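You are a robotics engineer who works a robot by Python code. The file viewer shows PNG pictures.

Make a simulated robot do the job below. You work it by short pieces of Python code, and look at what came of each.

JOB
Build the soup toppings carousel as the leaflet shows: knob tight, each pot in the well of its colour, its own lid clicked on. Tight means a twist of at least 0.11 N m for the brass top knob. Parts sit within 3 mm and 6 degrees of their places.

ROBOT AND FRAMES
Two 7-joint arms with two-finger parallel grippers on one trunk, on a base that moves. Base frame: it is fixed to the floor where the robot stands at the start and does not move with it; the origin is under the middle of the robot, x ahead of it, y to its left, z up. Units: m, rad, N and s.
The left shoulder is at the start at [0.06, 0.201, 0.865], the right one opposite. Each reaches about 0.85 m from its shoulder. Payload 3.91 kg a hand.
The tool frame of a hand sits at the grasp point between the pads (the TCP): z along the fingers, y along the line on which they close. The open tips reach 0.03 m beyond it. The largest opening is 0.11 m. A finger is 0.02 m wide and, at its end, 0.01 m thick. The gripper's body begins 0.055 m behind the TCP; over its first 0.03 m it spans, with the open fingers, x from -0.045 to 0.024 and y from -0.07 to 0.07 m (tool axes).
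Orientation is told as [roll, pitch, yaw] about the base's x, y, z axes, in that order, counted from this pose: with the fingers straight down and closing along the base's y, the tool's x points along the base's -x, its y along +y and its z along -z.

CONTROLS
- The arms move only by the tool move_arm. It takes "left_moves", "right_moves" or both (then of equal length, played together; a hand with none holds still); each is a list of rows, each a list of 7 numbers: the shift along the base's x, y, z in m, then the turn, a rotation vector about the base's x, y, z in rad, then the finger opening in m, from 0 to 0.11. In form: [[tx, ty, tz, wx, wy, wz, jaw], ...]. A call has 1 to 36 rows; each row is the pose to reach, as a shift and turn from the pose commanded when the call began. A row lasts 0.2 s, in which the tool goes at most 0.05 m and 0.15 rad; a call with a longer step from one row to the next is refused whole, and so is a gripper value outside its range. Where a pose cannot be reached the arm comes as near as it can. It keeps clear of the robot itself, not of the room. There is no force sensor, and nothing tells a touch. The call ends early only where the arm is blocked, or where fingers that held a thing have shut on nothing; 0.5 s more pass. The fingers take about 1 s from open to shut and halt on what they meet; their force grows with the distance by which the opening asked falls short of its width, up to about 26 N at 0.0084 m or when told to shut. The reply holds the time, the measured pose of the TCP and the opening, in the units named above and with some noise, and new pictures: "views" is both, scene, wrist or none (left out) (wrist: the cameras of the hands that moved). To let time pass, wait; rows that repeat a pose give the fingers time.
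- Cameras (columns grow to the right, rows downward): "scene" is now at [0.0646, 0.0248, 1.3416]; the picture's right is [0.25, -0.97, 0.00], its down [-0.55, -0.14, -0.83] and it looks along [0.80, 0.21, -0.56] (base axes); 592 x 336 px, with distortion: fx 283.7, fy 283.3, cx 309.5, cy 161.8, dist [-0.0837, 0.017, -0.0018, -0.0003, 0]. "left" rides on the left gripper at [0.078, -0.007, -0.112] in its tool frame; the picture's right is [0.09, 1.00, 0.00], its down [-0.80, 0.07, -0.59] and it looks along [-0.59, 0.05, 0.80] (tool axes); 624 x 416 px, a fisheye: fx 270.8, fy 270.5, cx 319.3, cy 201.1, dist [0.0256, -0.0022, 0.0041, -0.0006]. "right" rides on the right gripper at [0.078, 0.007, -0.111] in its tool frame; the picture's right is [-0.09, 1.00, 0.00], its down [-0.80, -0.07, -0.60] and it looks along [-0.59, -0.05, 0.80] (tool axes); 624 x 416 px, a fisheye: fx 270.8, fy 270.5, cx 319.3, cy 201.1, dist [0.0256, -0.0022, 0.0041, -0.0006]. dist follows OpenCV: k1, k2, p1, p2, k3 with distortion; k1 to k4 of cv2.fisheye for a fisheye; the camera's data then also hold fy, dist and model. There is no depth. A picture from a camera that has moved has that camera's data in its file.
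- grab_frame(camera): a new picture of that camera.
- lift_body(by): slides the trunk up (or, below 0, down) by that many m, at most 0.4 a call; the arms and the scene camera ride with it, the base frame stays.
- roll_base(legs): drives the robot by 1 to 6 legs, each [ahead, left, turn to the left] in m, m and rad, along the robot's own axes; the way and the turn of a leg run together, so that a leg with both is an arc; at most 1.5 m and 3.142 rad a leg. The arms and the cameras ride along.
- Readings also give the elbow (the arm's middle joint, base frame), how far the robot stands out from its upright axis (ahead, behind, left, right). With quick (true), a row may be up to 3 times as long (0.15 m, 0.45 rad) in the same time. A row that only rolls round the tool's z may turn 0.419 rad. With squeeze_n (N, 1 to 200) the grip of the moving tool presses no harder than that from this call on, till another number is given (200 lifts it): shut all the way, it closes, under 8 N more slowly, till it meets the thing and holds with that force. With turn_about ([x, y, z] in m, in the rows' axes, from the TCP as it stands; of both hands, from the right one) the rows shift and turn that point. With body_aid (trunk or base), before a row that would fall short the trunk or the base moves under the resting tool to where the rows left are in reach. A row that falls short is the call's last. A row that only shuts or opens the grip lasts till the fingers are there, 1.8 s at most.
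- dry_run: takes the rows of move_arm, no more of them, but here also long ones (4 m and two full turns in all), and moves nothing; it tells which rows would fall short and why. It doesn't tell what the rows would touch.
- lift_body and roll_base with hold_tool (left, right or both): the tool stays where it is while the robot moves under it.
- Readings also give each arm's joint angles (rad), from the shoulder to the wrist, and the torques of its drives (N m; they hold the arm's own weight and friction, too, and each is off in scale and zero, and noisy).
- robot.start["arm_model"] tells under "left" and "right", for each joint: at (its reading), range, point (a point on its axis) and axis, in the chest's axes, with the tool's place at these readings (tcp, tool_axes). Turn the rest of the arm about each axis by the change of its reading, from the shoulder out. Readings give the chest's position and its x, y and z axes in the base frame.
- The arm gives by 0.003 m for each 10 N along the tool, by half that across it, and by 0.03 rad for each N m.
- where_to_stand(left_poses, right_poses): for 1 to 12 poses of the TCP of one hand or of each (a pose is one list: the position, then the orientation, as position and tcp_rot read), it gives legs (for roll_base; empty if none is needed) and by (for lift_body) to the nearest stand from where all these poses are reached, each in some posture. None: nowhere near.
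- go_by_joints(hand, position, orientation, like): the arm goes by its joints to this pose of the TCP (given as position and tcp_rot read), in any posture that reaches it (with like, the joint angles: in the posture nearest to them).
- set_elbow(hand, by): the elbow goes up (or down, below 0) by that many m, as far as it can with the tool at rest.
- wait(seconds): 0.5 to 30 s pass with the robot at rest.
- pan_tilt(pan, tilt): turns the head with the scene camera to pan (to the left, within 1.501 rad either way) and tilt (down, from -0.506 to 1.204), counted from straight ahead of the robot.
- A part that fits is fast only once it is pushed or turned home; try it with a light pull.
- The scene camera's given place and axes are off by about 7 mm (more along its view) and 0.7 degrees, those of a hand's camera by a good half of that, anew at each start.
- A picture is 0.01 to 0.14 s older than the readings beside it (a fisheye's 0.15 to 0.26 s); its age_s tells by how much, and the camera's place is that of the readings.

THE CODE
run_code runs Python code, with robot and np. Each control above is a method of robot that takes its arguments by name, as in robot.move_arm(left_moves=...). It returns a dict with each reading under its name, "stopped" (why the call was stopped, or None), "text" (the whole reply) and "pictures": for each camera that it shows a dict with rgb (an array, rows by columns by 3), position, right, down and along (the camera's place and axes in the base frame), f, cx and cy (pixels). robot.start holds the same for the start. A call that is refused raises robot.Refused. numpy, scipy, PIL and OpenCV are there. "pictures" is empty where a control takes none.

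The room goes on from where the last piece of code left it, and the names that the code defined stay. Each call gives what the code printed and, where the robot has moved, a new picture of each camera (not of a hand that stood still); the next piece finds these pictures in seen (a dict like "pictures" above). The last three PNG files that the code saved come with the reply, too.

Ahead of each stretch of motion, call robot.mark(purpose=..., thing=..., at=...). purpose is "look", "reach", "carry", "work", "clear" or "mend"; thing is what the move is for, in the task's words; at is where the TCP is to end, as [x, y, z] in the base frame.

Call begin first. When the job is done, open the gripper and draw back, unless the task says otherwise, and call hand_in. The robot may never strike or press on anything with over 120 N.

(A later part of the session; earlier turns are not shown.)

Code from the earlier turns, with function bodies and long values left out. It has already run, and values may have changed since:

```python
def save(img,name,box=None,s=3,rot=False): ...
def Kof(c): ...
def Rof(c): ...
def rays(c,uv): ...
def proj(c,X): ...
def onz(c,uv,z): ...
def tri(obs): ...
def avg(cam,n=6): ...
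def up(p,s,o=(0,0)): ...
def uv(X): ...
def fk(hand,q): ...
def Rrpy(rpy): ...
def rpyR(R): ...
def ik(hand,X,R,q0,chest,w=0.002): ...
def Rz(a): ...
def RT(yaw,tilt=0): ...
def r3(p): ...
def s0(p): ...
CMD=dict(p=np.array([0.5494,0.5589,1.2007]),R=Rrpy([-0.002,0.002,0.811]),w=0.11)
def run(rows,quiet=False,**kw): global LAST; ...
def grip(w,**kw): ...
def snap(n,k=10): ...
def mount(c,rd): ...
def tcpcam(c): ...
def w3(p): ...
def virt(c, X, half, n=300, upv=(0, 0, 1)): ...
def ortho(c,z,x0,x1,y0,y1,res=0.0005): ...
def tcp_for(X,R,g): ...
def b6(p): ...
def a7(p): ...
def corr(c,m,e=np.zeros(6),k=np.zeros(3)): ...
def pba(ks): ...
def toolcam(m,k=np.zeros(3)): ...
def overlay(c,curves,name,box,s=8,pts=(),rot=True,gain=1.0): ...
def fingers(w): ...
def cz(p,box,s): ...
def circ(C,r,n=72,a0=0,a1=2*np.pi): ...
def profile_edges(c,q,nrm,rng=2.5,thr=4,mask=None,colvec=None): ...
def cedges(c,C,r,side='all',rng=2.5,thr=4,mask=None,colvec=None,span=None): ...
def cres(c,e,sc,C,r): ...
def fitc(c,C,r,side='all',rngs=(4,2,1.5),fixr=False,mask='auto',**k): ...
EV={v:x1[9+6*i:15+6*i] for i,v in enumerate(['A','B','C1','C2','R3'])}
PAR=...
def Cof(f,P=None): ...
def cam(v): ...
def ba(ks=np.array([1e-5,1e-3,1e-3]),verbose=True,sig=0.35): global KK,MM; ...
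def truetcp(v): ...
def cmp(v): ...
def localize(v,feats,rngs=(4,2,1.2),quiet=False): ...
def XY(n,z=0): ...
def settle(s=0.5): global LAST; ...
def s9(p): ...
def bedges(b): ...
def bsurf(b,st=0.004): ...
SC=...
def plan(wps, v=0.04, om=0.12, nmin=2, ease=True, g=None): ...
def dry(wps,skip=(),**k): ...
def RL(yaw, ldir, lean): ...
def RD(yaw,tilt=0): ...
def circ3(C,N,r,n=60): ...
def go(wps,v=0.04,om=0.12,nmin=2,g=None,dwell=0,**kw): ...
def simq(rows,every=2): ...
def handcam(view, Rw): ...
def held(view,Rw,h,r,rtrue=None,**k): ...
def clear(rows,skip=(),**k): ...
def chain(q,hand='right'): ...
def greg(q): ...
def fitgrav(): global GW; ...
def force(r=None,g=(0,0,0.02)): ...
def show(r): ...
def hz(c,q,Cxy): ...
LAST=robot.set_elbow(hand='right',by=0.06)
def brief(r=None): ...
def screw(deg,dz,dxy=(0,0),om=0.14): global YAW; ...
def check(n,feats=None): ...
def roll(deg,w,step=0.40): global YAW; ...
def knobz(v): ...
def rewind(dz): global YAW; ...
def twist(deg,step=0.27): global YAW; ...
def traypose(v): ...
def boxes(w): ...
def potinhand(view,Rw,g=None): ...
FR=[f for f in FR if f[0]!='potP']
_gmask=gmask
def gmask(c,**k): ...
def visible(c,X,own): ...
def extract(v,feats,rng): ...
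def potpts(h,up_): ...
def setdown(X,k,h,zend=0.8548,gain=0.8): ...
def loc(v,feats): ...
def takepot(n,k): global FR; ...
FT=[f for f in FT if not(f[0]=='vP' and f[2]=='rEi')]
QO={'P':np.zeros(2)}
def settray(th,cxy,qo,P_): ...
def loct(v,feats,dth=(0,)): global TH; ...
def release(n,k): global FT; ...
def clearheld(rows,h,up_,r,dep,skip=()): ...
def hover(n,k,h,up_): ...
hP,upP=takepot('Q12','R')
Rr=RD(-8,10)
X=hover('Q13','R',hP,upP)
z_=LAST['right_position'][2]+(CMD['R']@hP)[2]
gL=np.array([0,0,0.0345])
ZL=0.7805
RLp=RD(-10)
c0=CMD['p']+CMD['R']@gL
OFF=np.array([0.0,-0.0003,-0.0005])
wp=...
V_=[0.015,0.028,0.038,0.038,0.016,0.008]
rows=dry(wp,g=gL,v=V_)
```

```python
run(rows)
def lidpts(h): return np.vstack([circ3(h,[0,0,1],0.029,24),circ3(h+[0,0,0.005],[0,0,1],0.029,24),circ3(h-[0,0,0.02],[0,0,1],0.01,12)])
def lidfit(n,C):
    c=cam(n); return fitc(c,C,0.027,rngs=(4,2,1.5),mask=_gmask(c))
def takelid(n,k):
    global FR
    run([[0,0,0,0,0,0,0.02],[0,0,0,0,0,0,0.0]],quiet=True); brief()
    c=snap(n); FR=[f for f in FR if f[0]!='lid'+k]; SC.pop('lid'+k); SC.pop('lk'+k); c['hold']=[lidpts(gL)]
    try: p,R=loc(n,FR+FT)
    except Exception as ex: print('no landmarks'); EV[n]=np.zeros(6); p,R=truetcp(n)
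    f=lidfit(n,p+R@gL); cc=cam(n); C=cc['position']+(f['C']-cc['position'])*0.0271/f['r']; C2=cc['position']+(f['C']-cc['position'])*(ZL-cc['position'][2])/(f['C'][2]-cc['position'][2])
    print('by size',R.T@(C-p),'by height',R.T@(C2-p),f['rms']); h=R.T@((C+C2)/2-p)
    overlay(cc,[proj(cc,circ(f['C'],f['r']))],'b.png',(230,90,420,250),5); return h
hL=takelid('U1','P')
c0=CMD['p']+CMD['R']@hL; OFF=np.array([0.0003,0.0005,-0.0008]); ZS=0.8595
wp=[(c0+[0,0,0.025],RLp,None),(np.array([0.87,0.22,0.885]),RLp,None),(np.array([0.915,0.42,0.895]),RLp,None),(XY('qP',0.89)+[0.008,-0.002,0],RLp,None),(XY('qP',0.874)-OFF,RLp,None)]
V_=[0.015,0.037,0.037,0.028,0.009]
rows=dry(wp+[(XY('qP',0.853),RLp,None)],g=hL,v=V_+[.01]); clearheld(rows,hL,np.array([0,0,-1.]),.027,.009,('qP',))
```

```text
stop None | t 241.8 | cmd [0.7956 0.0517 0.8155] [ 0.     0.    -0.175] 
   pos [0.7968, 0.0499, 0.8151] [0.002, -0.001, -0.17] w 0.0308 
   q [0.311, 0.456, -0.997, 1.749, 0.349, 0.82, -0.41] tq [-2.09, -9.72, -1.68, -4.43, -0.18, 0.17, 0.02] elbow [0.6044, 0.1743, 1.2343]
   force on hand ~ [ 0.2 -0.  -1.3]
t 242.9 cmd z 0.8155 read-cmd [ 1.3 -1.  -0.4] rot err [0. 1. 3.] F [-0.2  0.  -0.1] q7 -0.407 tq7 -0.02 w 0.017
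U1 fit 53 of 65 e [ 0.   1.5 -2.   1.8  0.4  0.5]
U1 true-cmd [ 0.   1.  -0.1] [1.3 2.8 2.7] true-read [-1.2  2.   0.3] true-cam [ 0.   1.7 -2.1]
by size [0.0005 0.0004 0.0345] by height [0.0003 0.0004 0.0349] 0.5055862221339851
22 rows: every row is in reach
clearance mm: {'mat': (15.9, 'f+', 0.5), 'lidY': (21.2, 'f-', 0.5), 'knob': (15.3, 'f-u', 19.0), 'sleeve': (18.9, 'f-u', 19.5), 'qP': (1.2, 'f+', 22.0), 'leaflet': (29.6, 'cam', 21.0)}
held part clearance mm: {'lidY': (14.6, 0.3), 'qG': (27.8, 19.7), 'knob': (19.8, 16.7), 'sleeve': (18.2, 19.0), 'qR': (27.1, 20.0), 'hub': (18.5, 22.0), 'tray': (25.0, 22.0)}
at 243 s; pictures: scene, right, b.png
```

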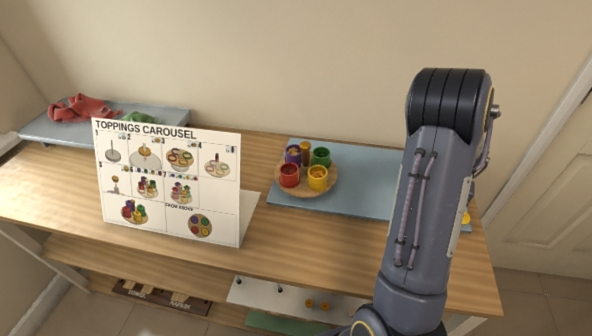

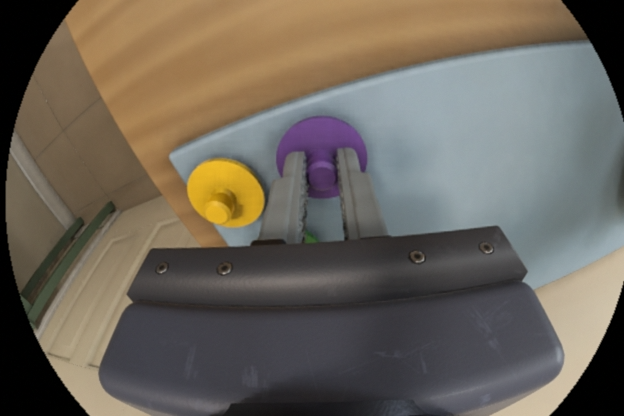

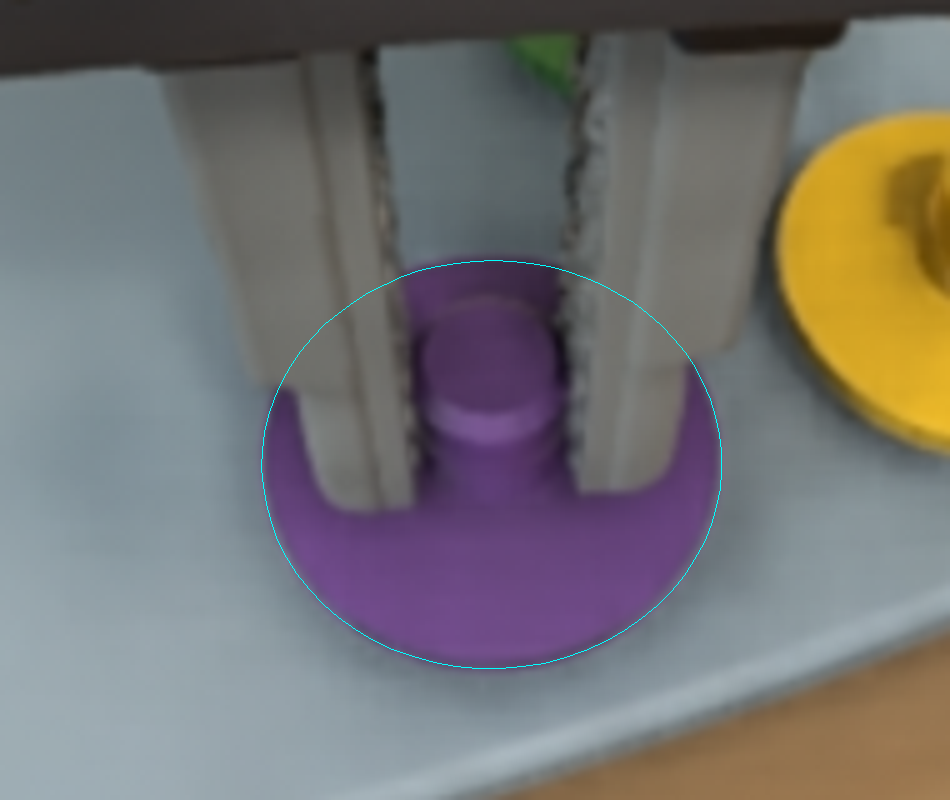

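```python
hL=hL-[0.0003,0,0]
robot.mark(purpose='carry',thing='purple lid onto the purple pot',at=tcp_for(XY('qP',ZS),RLp,hL).tolist())
go(wp,g=hL,v=V_)
def lidhover(n,k,h):
    c=snap(n); c['hold']=[lidpts(h)]; p,R=loct(n,FR+FT,(-1,0,1)); c=cam(n); X=p+R@h
    print('lid-pot',((X-XY('q'+k))*1000).round(1))
    overlay(c,[proj(c,circ(*Cof(o[0]))) for o in c['obs'] if o[0][1]!='zE3']+[proj(c,circ(X,.027))],'a.png',(170,20,480,250),5); return X
X=lidhover('U2','P',hL)
```

```text
stop None | t 247.0 | cmd [0.8757 0.4807 0.9095] [ 0.     0.    -0.175] 
   pos [0.8748, 0.48, 0.9088] [-0.001, 0.004, -0.173] w 0.017 
   q [-0.237, 0.96, -0.951, 0.909, 0.414, 1.396, 0.553] tq [-5.89, -15.78, -2.0, -5.6, -0.15, 0.07, -0.05] elbow [0.5895, 0.3641, 1.1726]
   force on hand ~ [-0.1  0.   0. ]
U2 fit 355 of 438 e [ 1.7  0.3  2.5 -0.4 -1.9  0.6] tray 51.46 [0.8398 0.4362] {'P': [-0.0, -0.0], 'G': [-0.3, -0.5], 'Y': [0.2, 0.5], 'R': [0.7, 0.1]}
U2 true-cmd [0.4 0.7 2.2] [-1.9  0.8  2. ] true-read [1.4 1.4 2.9] true-cam [1.9 0.3 2.6]
lid-pot [  0.2   0.3 877. ]
at 247 s; pictures: scene, right, a.png
```

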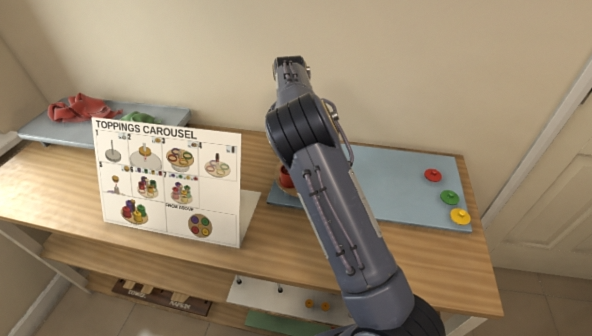

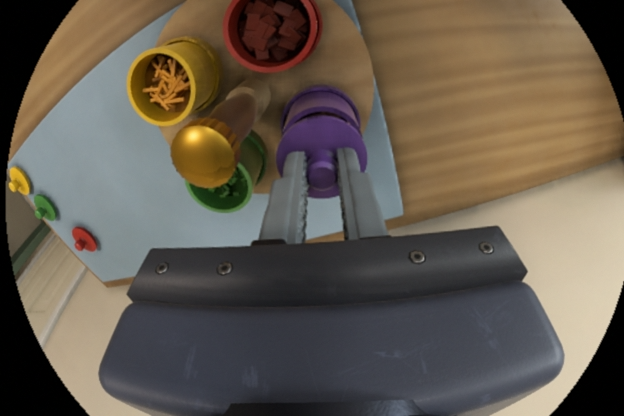

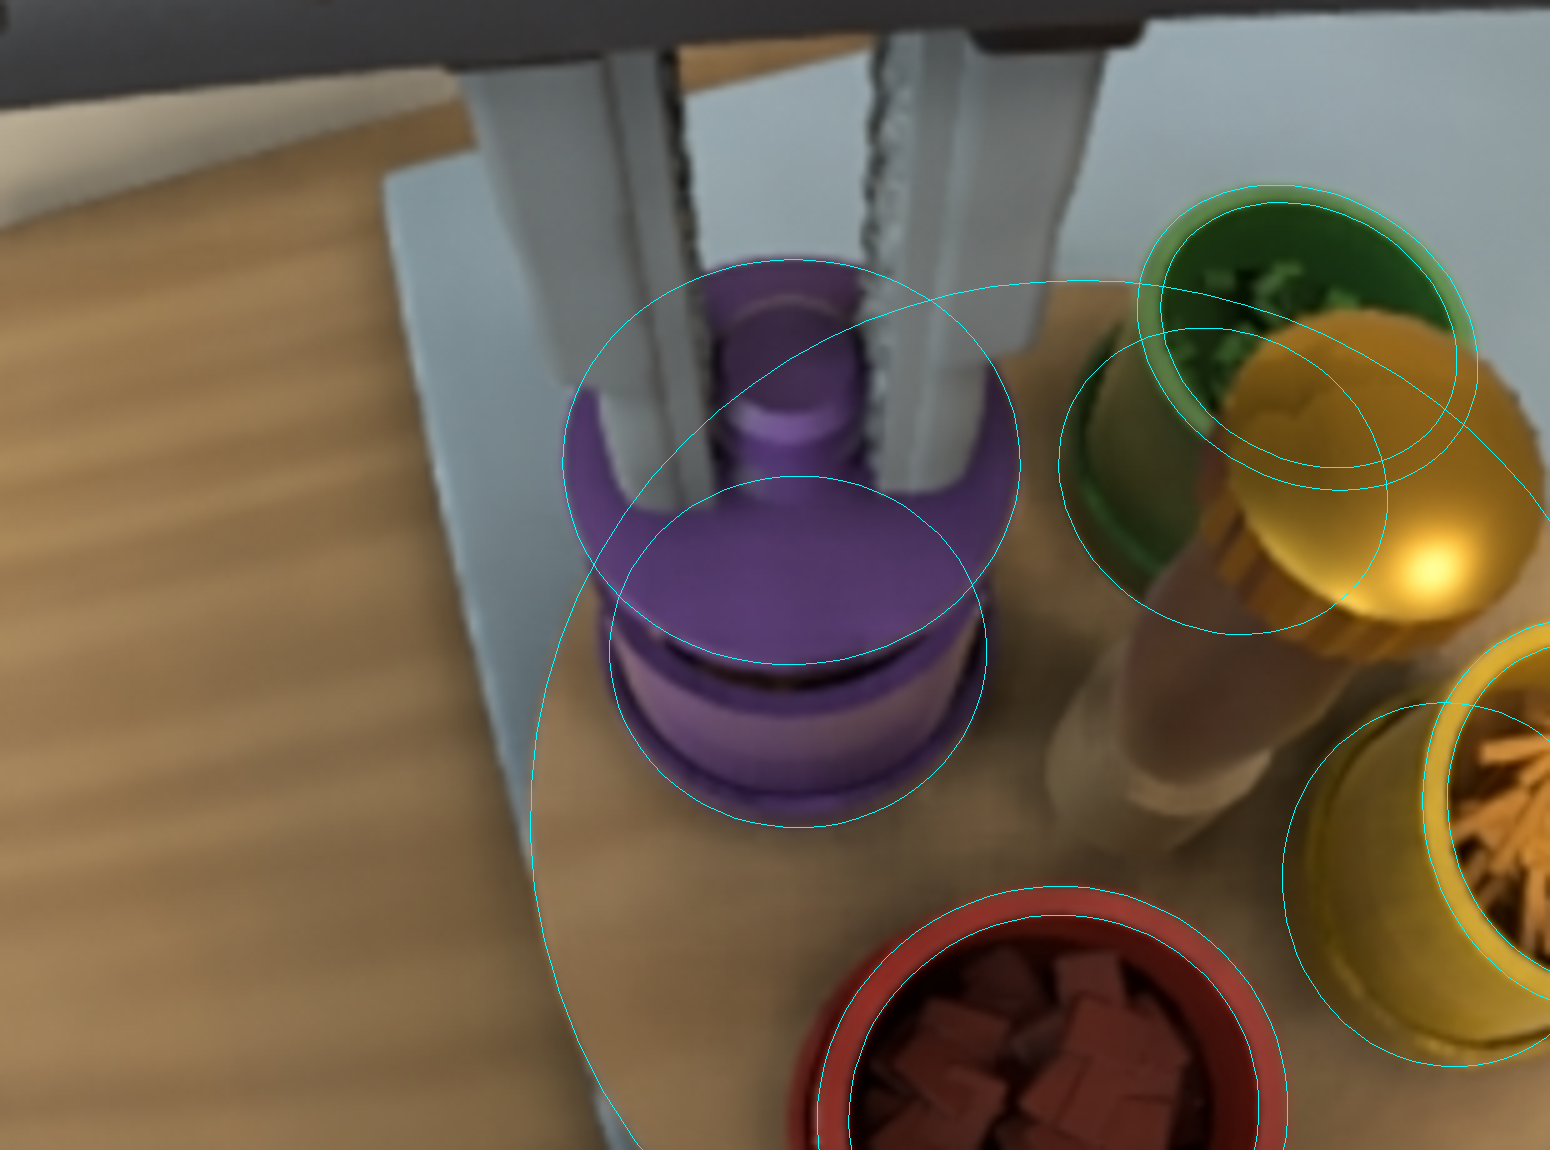

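```python
def lidz(): return LAST['right_position'][2]-hL[2]
go([(np.r_[CMD['p'][:2],0.897],None,None)],v=0.005,quiet=True); brief(); print('  lid z',round(lidz(),4))
robot.mark(purpose='work',thing='press the purple lid home',at=np.r_[CMD['p'][:2],0.893].tolist())
for i in range(4):
    if force()[2]>15: break
    go([(CMD['p']+[0,0,-0.0025],None,None)],nmin=1,quiet=True); brief(); print('  lid z',round(lidz(),4))
X=lidhover('U3','P',hL)
```

```text
t 248.3 cmd z 0.897 read-cmd [-0.3 -0.9 -0.9] rot err [1. 4. 2.] F [-0.2 -0.1  1.6] q7 0.548 tq7 0.0 w 0.017
  lid z 0.8614
t 248.7 cmd z 0.8945 read-cmd [ 0.5 -0.5 -0. ] rot err [0. 2. 2.] F [ 0.3 -0.6  3.7] q7 0.548 tq7 0.0 w 0.017
  lid z 0.8598
t 249.2 cmd z 0.892 read-cmd [-1.  -0.5  2. ] rot err [-2. -3.  3.] F [1.2 0.4 5.6] q7 0.546 tq7 0.0 w 0.017
  lid z 0.8593
t 249.6 cmd z 0.8895 read-cmd [-0.9 -0.4  4.4] rot err [-3. -0.  3.] F [ 0.6  0.1 10.5] q7 0.548 tq7 0.05 w 0.017
  lid z 0.8592
t 250.1 cmd z 0.887 read-cmd [-0.7 -0.3  6.7] rot err [-3. -0.  3.] F [-1.9 -1.2 16.2] q7 0.55 tq7 0.01 w 0.017
  lid z 0.859
U3 fit 337 of 432 e [ 0.2 -0.4 -0.6 -1.8 -1.1  1. ] tray 51.54 [0.8399 0.4361] {'P': [-0.0, -0.0], 'G': [-0.1, -0.4], 'Y': [0.3, 0.5], 'R': [0.8, 0.2]}
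U3 true-cmd [0.2 0.8 7.1] [-2.2 -1.4  2.3] true-read [1.  1.  0.4] true-cam [ 0.3 -0.5 -0.5]
lid-pot [  0.    0.4 859.5]
at 250 s; pictures: scene, right, a.png
```

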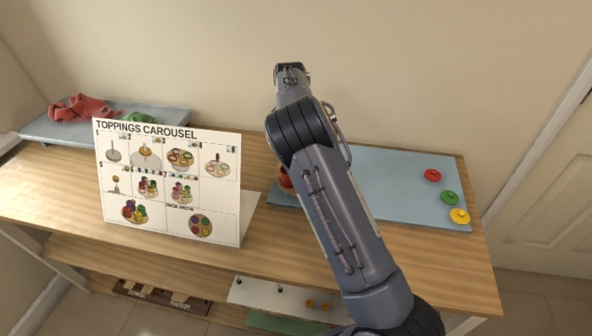

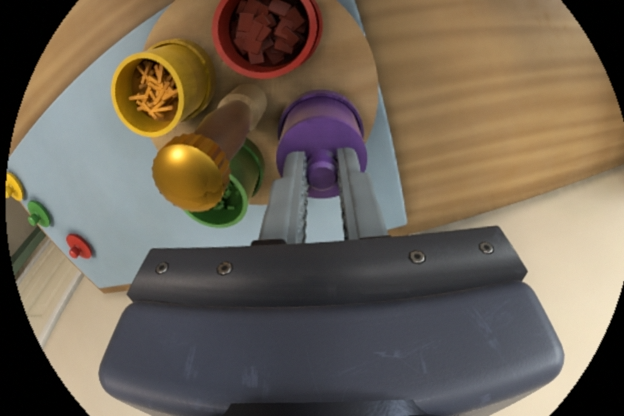

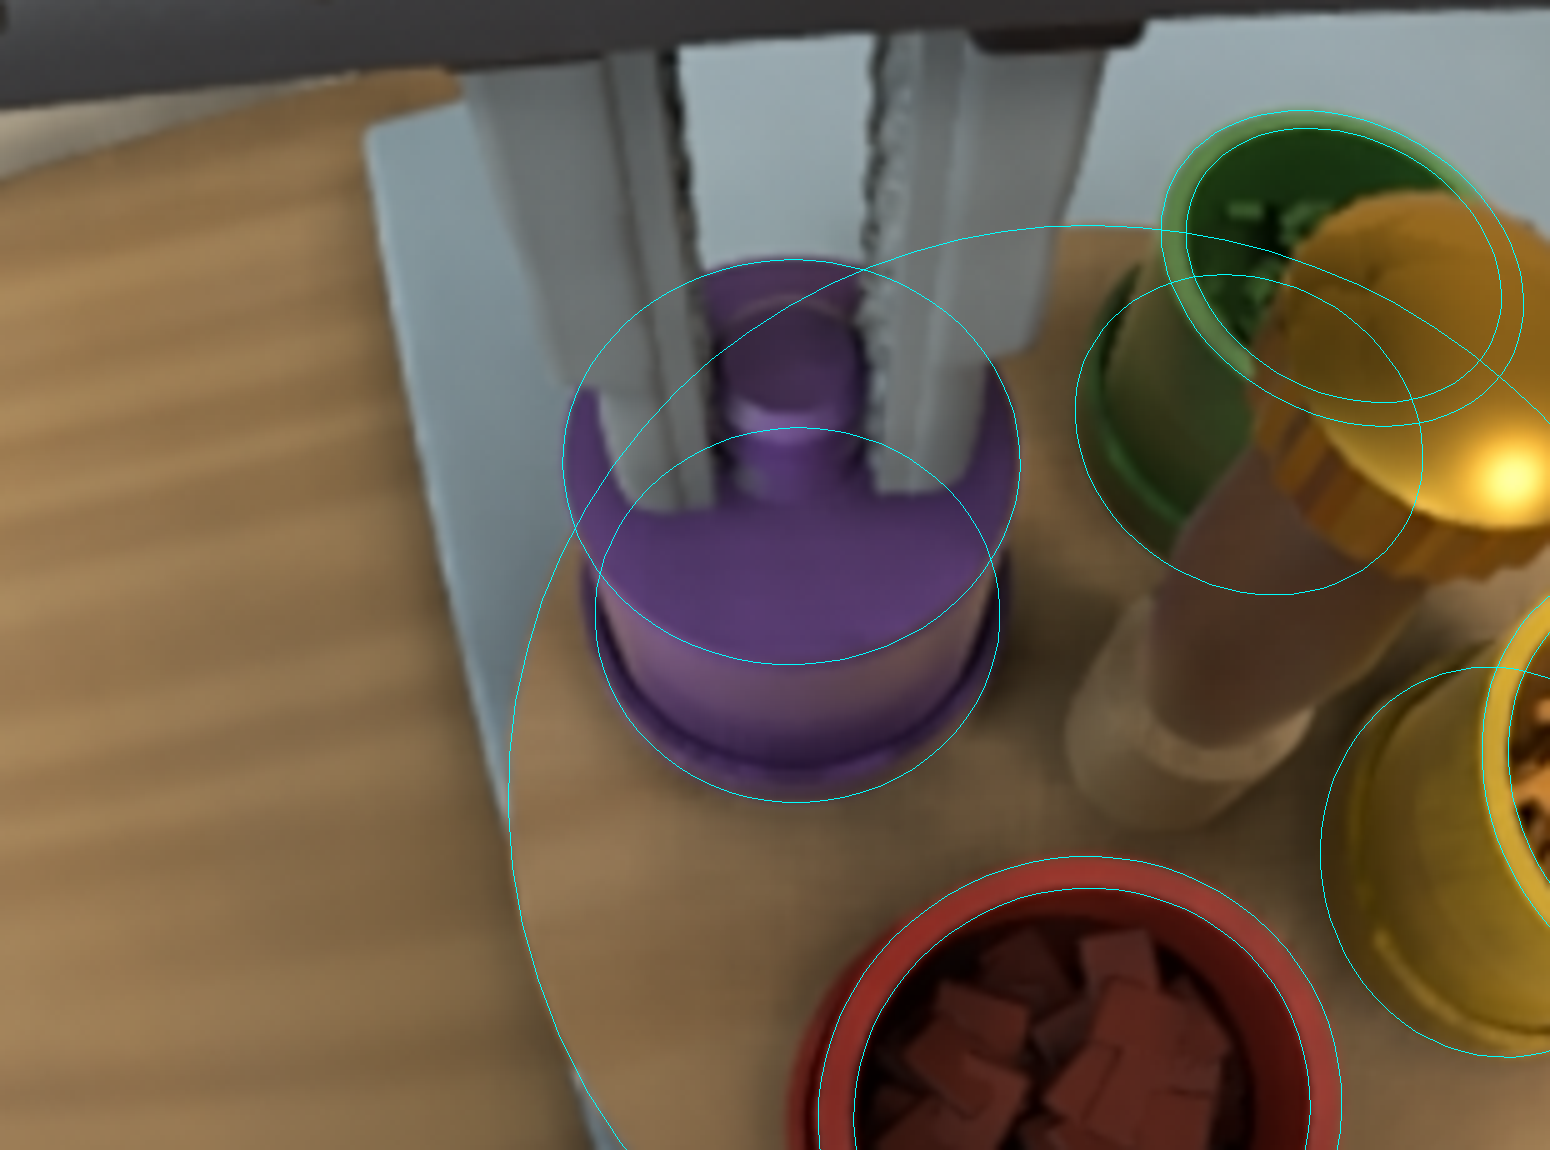

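```python
c0=snap('pp0')
robot.mark(purpose='work',thing='purple lid',at=[0.8757,0.4807,0.899])
p=CMD['p'].copy()
go([(np.r_[p[:2],0.899],None,None)],v=[0.006],quiet=True); brief(); settle(); brief()
c1=snap('pp1')
save(c0['rgb'] if 'rgb' in c0 else c0['img'],'a.png',(150,20,500,280),3); save(c1['rgb'] if 'rgb' in c1 else c1['img'],'b.png',(150,20,500,280),3)
```

```text
t 250.9 cmd z 0.899 read-cmd [ 0.1 -0.9 -1. ] rot err [-1.  2.  5.] F [ 0.   0.3 -0.6] q7 0.55 tq7 0.0 w 0.017
t 251.4 cmd z 0.899 read-cmd [ 0.5  0.  -1. ] rot err [-1.  2.  5.] F [-0.6  0.1 -0.3] q7 0.55 tq7 -0.02 w 0.017
at 251 s; pictures: scene, right, a.png, b.png
```

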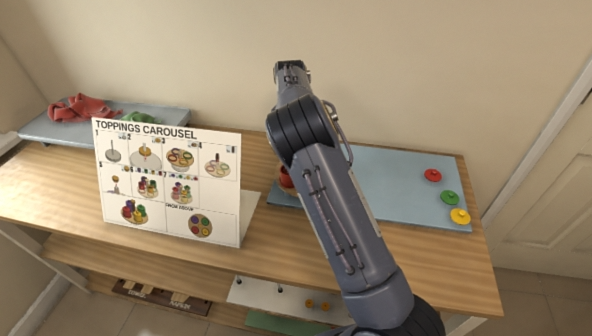

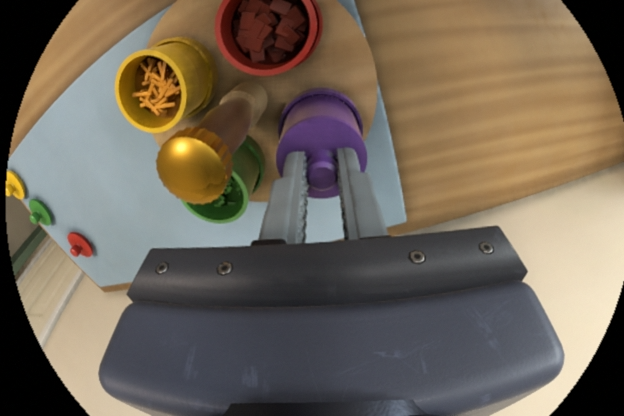

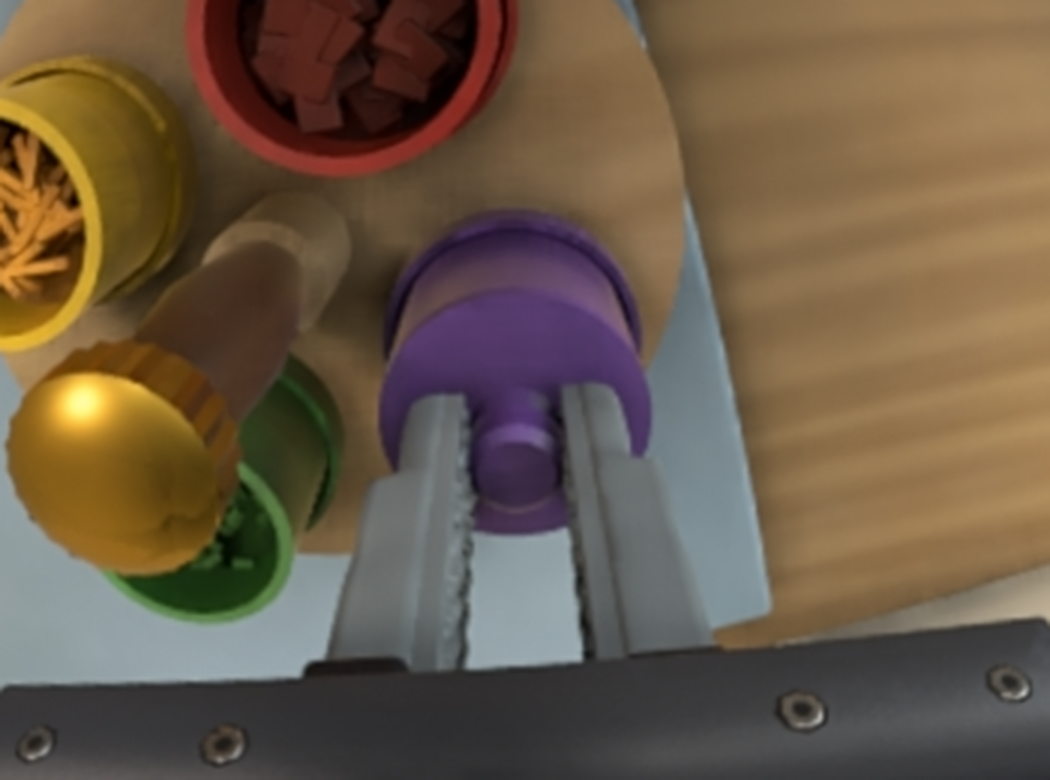

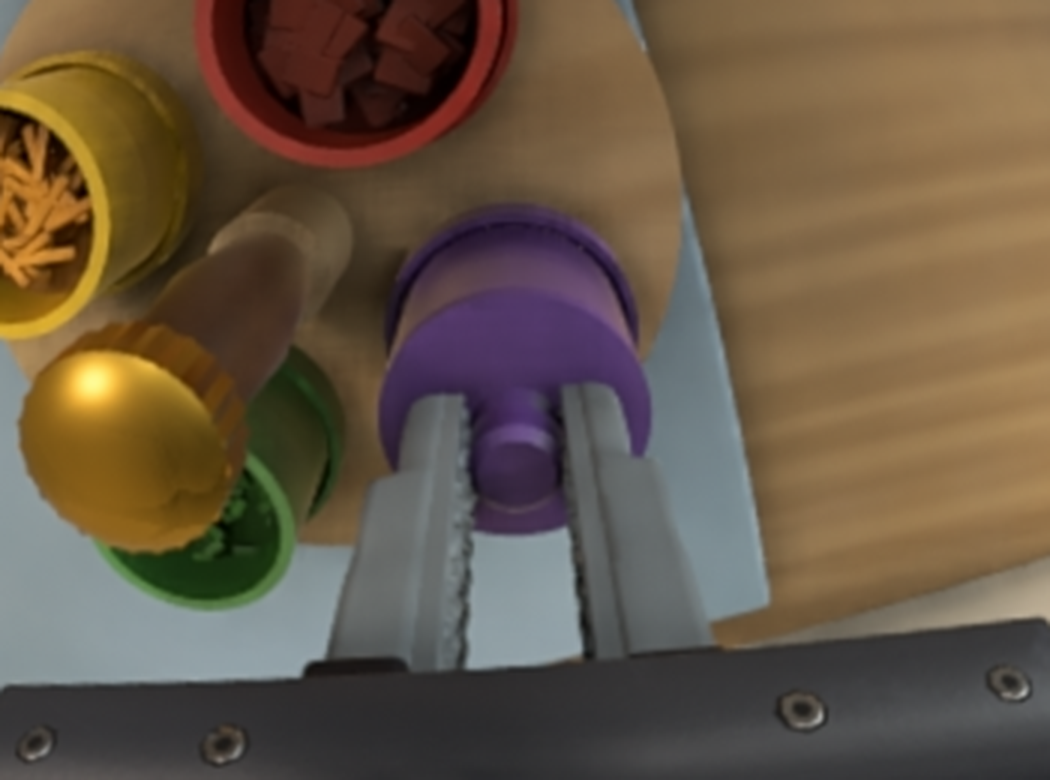

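```python
from PIL import Image
a=c0['rgb']; b=c1['rgb']
box=(268,80,378,190)
im=np.hstack([a[box[1]:box[3],box[0]:box[2]],b[box[1]:box[3],box[0]:box[2]]]).astype(float)
im=np.clip((im/255)**0.7*255,0,255).astype(np.uint8)
Image.fromarray(im).resize((im.shape[1]*7,im.shape[0]*7),Image.BICUBIC).save('a.png')
print(hL)
```

```text
[0.0001 0.0004 0.0347]
at 251 s; pictures: a.png
```

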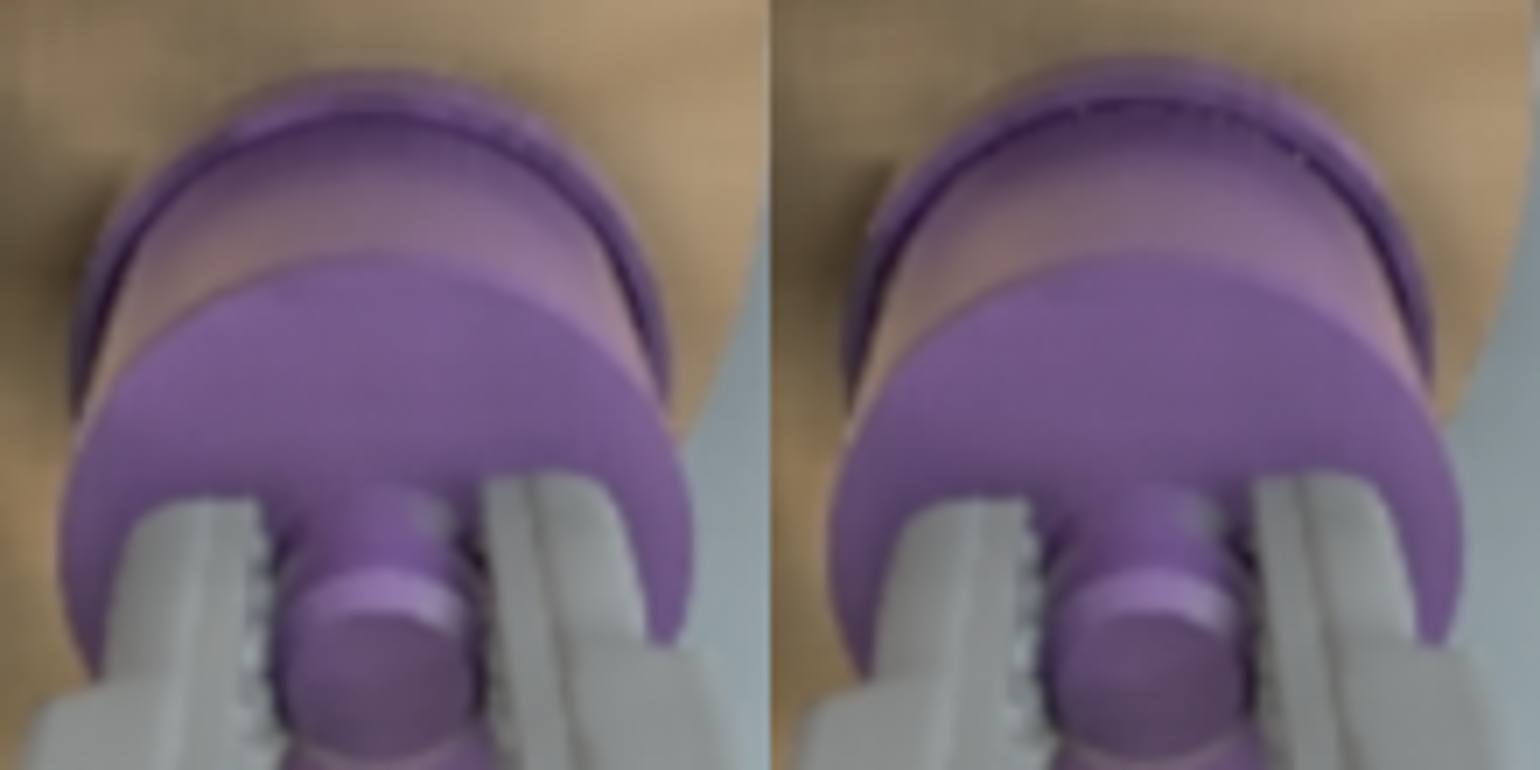

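```python
p=CMD['p'].copy()
robot.mark(purpose='work',thing='purple lid',at=[p[0],p[1],0.8938])
go([(np.r_[p[:2],0.8938],None,None)],v=[0.003],quiet=True); brief()
robot.mark(purpose='clear',thing='purple lid',at=[p[0],p[1],0.93])
grip(0.034,quiet=True); brief()
x,y=XY('qP')[:2]; SC['qP']=(x,y,.027,.8076,.860); SC['kP']=(x,y,.0085,.86,.879)
R=RD(20); OFF=np.array([0,-0.0003,-0.0005])
wp=[(XY('qP',0.892),RD(-10),0.034),(np.array([0.888,0.40,0.905]),RD(-2),0.034),(np.array([0.872,0.10,0.865]),R,0.034),(XY('lidG',0.825)+[0,0.015,0],R,0.034),(XY('lidG',0.803)-OFF,R,0.034),(XY('lidG',ZL)-OFF,R,0.03)]
rows=dry(wp,g=gL,v=[0.015,0.028,0.038,0.03,0.016,0.008])
print(XY('lidG'),XY('lidY'),XY('lidR'))
```

```text
t 252.2 cmd z 0.8938 read-cmd [-0.8  1.1 -0.5] rot err [ 1. -0.  3.] F [1.1 0.2 2. ] q7 0.548 tq7 0.02 w 0.017
t 252.9 cmd z 0.8938 read-cmd [-0.5 -0.3 -0.2] rot err [-1.  0.  3.] F [0.1 0.2 0.4] q7 0.548 tq7 0.01 w 0.0336
23 rows: every row is in reach
clearance mm: {'knob': (7.9, 'f-u', 3.5), 'leaflet': (29.3, 'cam', 2.5), 'qP': (6.4, 'f+', 0.5), 'kP': (8.0, 'f+', 0.5), 'sleeve': (11.9, 'f-u', 0.5), 'qG': (28.0, 'f-', 0.5), 'lkG': (6.5, 'f-', 23.0), 'lidG': (3.0, 'f+', 23.0), 'mat': (13.5, 'f+', 23.0)}
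[0.8674 0.0072 0.    ] [ 0.8037 -0.0157  0.    ] [0.9482 0.0521 0.    ]
at 253 s; pictures: scene, right
```

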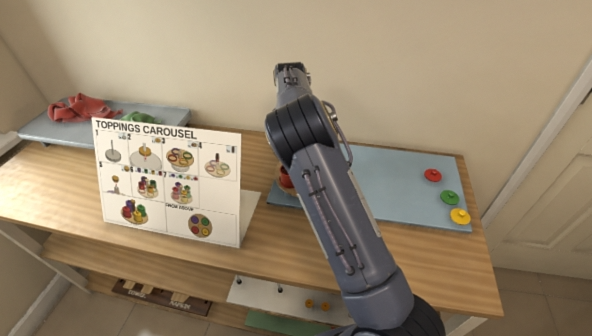

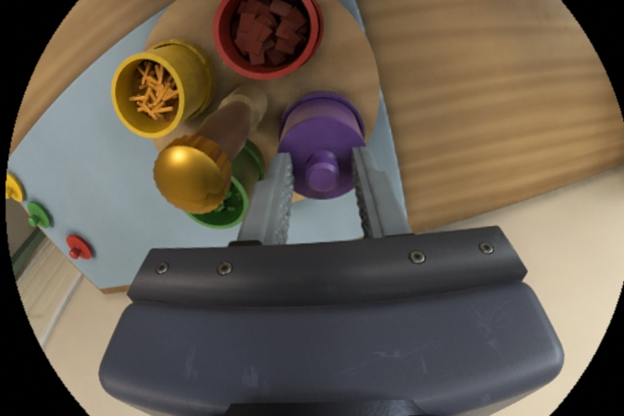

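```python
wp=[(XY('qP',0.895)+[0.004,0,0],RD(-10),0.034),(np.array([0.893,0.41,0.915]),RD(-4),0.034),(np.array([0.872,0.10,0.865]),R,0.034),(XY('lidG',0.825)+[0,0.015,0],R,0.034),(XY('lidG',0.803)-OFF,R,0.034),(XY('lidG',ZL)-OFF,R,0.03)]
rows=dry(wp,g=gL,v=[0.015,0.028,0.038,0.03,0.016,0.008])
robot.mark(purpose='reach',thing='green lid',at=list(map(float,tcp_for(XY('lidG',ZL),R,gL))))
run(rows,quiet=True); brief()
c=snap('lg0')
try: p_,R_=loc('lg0',FR+FT)
except Exception as ex: print('no landmarks',ex); EV['lg0']=np.zeros(6); p_,R_=truetcp('lg0')
print(p_,p_+R_@gL)
cc=cam('lg0'); overlay(cc,[proj(cc,circ(p_+R_@gL,.027))],'a.png',(230,90,420,250),5)
```

```text
23 rows: every row is in reach
clearance mm: {'knob': (8.6, 'f-u', 0.5), 'leaflet': (29.7, 'cam', 1.0), 'qP': (6.2, 'f+', 0.5), 'kP': (8.0, 'f+', 0.5), 'sleeve': (12.0, 'f-u', 0.5), 'qG': (28.0, 'f-', 0.5), 'lkG': (6.5, 'f-', 23.0), 'lidG': (3.0, 'f+', 23.0), 'mat': (13.5, 'f+', 23.0)}
t 258.5 cmd z 0.8155 read-cmd [ 0.5  1.1 -0.4] rot err [ 4.  4. -3.] F [ 0.1  0.4 -0.2] q7 -0.958 tq7 0.05 w 0.0305
lg0 fit 113 of 153 e [ 0.9 -0.6 -1.7 -2.4 -0.8 -1.1]
lg0 true-cmd [-0.3  0.5 -1.3] [ 2.5  4.5 -1.5] true-read [-0.8 -0.6 -0.9] true-cam [ 1.  -0.9 -1.7]
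[0.8671 0.008  0.8142] [0.8669 0.0081 0.7797]
at 259 s; pictures: scene, right, a.png
```

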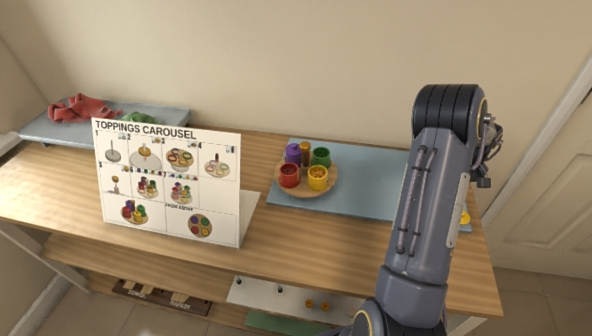

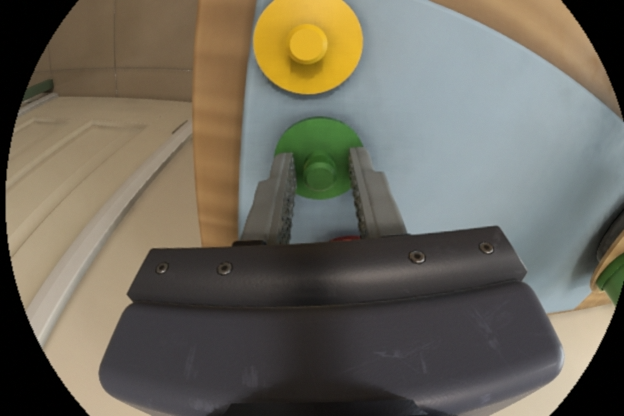

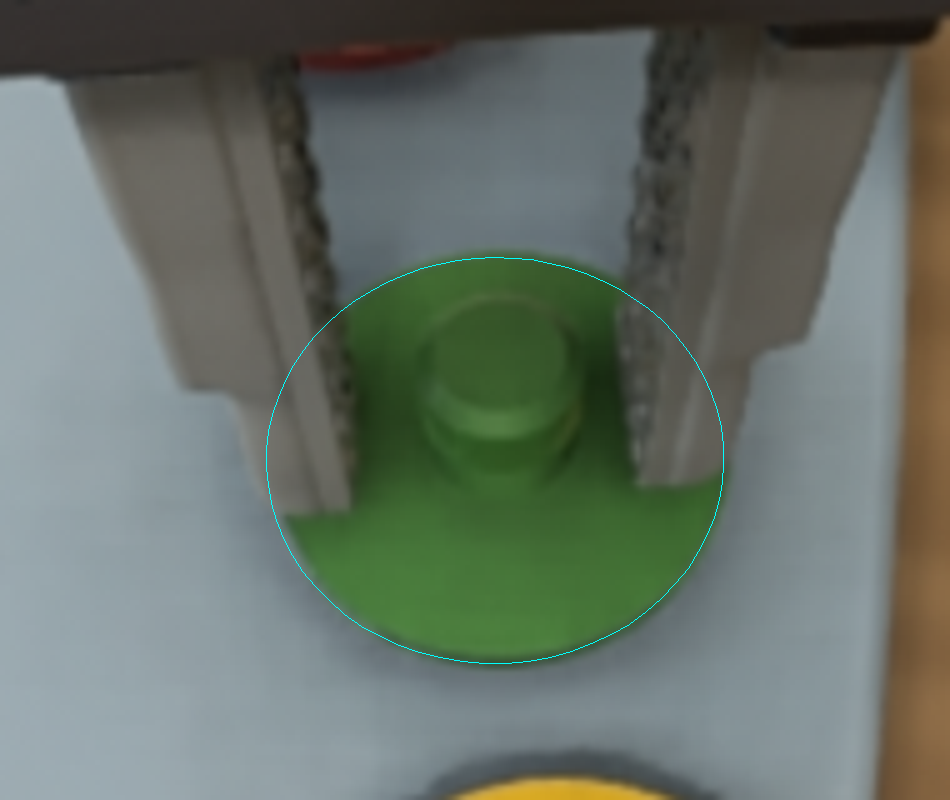

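```python
hL=takelid('lg1','G'); hL=hL-[0.0003,0,0]; print(hL)
OFF=np.array([0.0003,0.0005,-0.0008]); X0=CMD['p']+CMD['R']@hL
wp=[(X0+[0,0.003,0.025],R,None),(np.array([0.872,0.12,0.865]),R,None),(XY('qG',0.89)+[0,-0.04,0],R,None),(XY('qG',0.884)+[0,-0.008,0],R,None),(XY('qG',0.874)-OFF,R,None)]
rows=dry(wp,g=hL,v=[0.013,0.032,0.038,0.02,0.008]); clearheld(rows,hL,np.array([0,0,-1.]),.027,.009,())
```

```text
t 259.7 cmd z 0.8155 read-cmd [0.4 0.9 0.1] rot err [ 4.  3. -3.] F [-0.2  0.   0.1] q7 -0.958 tq7 0.0 w 0.0164
lg1 fit 85 of 94 e [ 0.8  0.2 -1.7 -1.8  0.5 -1.2]
lg1 true-cmd [-0.5  1.2 -0.9] [ 3.1  4.2 -1.7] true-read [-1.   0.3 -1. ] true-cam [ 0.7 -0.1 -1.8]
by size [0.0003 0.0003 0.0347] by height [0.0007 0.0003 0.0341] 0.5196060865825619
[0.0002 0.0003 0.0344]
18 rows: every row is in reach
clearance mm: {'mat': (15.4, 'f+', 0.5), 'knob': (16.6, 'f+u', 18.0), 'sleeve': (21.2, 'f+u', 18.0), 'qG': (22.7, 'f+', 18.0)}
held part clearance mm: {'lidY': (13.1, 0.3), 'qG': (9.8, 18.0), 'sleeve': (18.1, 18.0), 'knob': (23.5, 16.0), 'qY': (28.7, 18.0), 'qP': (29.4, 18.0)}
at 260 s; pictures: scene, right, b.png
```

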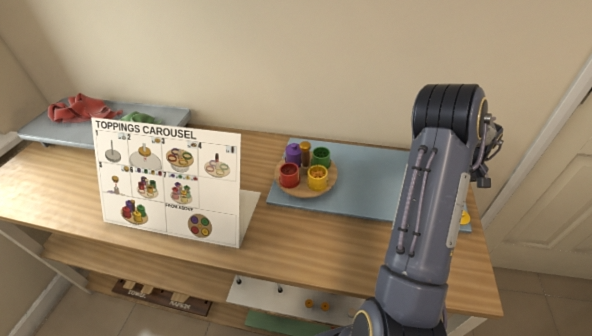

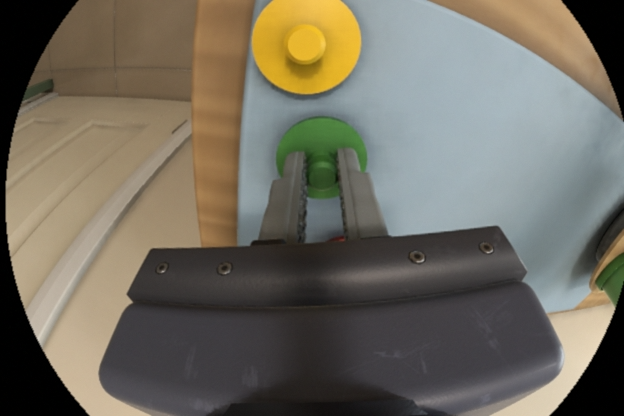

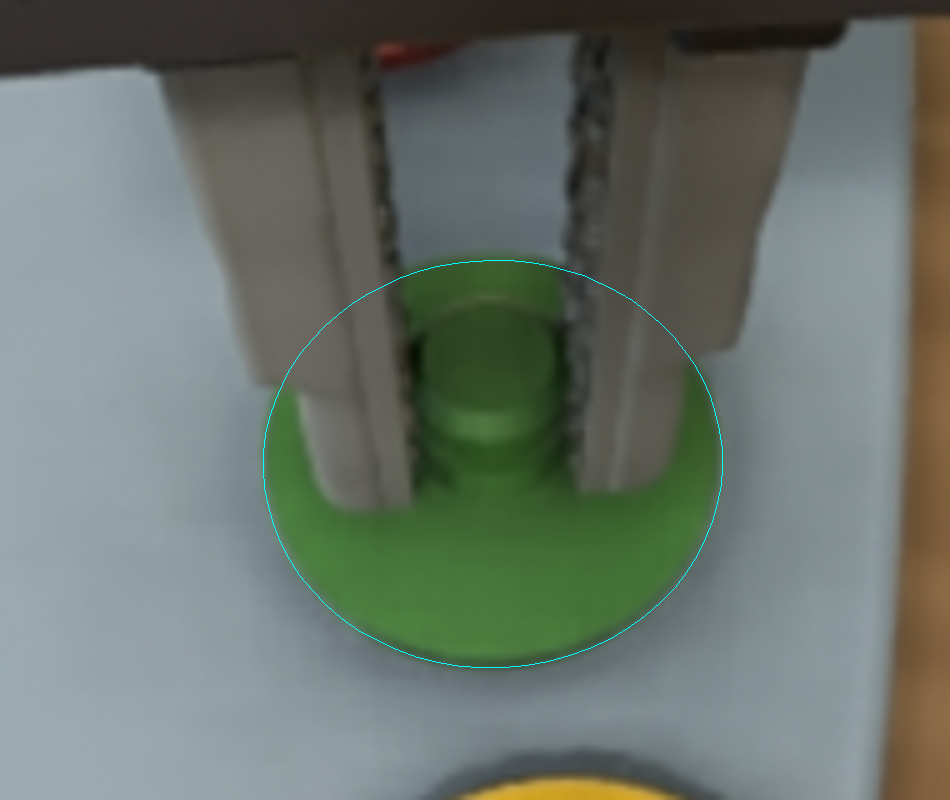

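```python
robot.mark(purpose='carry',thing='green lid',at=list(map(float,tcp_for(XY('qG',ZS),R,hL))))
run(rows,quiet=True); brief()
print([f[:2] for f in FR+FT])
X=lidhover('lg2','G',hL)
```

```text
t 264.0 cmd z 0.9092 read-cmd [-0.6 -0.7 -0.3] rot err [ 2.  2. -3.] F [0.1 0.2 0. ] q7 -0.077 tq7 -0.01 w 0.0164
[('lidR', 'zL'), ('lidR', 'zL2'), ('lidY', 'zL'), ('lidY', 'zL2'), ('t2', 'zT3'), ('vP', 'zE3'), ('vP', 'zT3'), ('vG', 'zE3'), ('vG', 'zT3'), ('vY', 'zE3'), ('vY', 'zT3'), ('vR', 'zE3'), ('vR', 'zT3'), ('qP', 'zQ'), ('qP', 'zQ'), ('qG', 'zQ'), ('qG', 'zQ'), ('qY', 'zQ'), ('qY', 'zQ'), ('qR', 'zQ'), ('qR', 'zQ')]
lg2 fit 279 of 361 e [ 0.8  0.4  0.  -0.9 -0.6  0. ] tray 51.38 [0.8398 0.436 ] {'P': [1.7, 3.2], 'G': [-0.0, 0.0], 'Y': [0.2, 0.8], 'R': [0.5, 0.3]}
lg2 true-cmd [-1.   0.4 -0.9] [ 1.6  1.9 -2.8] true-read [-0.4  1.1 -0.6] true-cam [0.9 0.3 0. ]
lid-pot [ -1.3  -0.3 873.9]
at 264 s; pictures: scene, right, a.png
```

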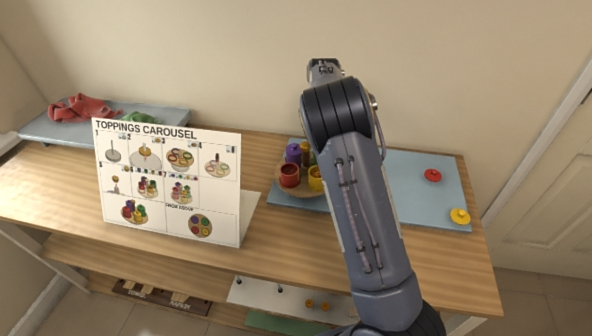

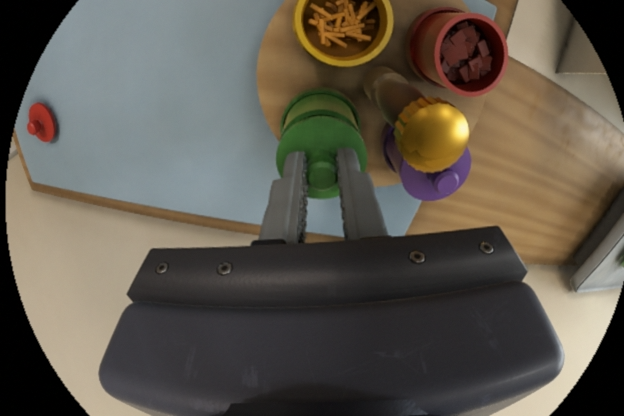

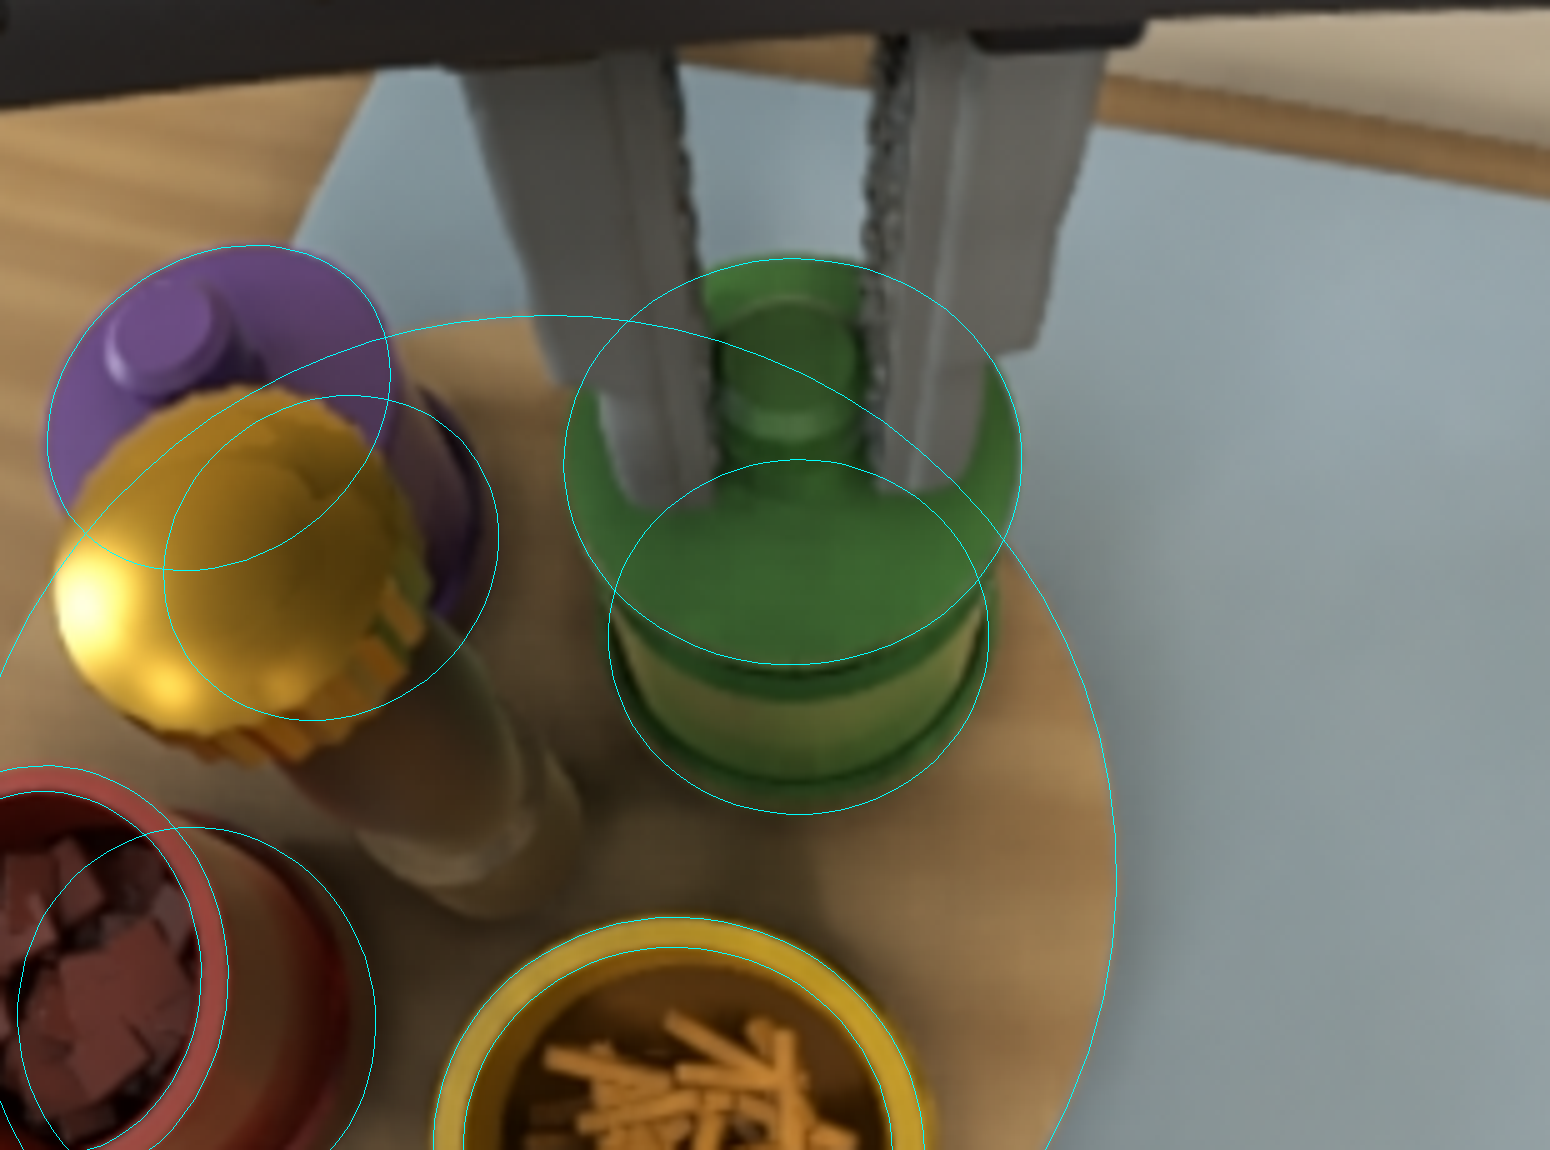

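```python
PAR['zQL']=0.8595
def lidded(k):
    global FT
    FT=[f for f in FT if f[0]!='q'+k]+[('q'+k,'zQL','rL','far')]; QO[k]=np.zeros(2)
    x,y=XY('v'+k)[:2]; SC['q'+k]=(x,y,.027,.8076,.860); SC['k'+k]=(x,y,.0085,.86,.881)
lidded('P')
p_,R_=loct('lg2',FR+FT,(-1,0,1)); c=cam('lg2'); X=p_+R_@hL
print('lid-pot',((X-XY('qG'))*1000).round(1))
overlay(c,[proj(c,circ(XY('qG',PAR['zQ']),r_)) for r_ in (.027,.0235)]+[proj(c,circ(XY('vG',PAR['zE3']),.0307))]+[proj(c,circ(X,.027))],'a.png',(260,70,390,210),9)
```

```text
lg2 fit 289 of 358 e [ 0.7  0.3  0.1 -0.5 -1.1  0.1] tray 51.39 [0.8397 0.436 ] {'P': [-0.2, 0.4], 'G': [-0.0, 0.0], 'Y': [0.2, 0.8], 'R': [0.5, 0.3]}
lg2 true-cmd [-1.1  0.4 -0.7] [ 2.   1.5 -2.6] true-read [-0.5  1.1 -0.4] true-cam [0.8 0.3 0.2]
lid-pot [ -1.3  -0.3 874.1]
at 264 s; pictures: a.png
```

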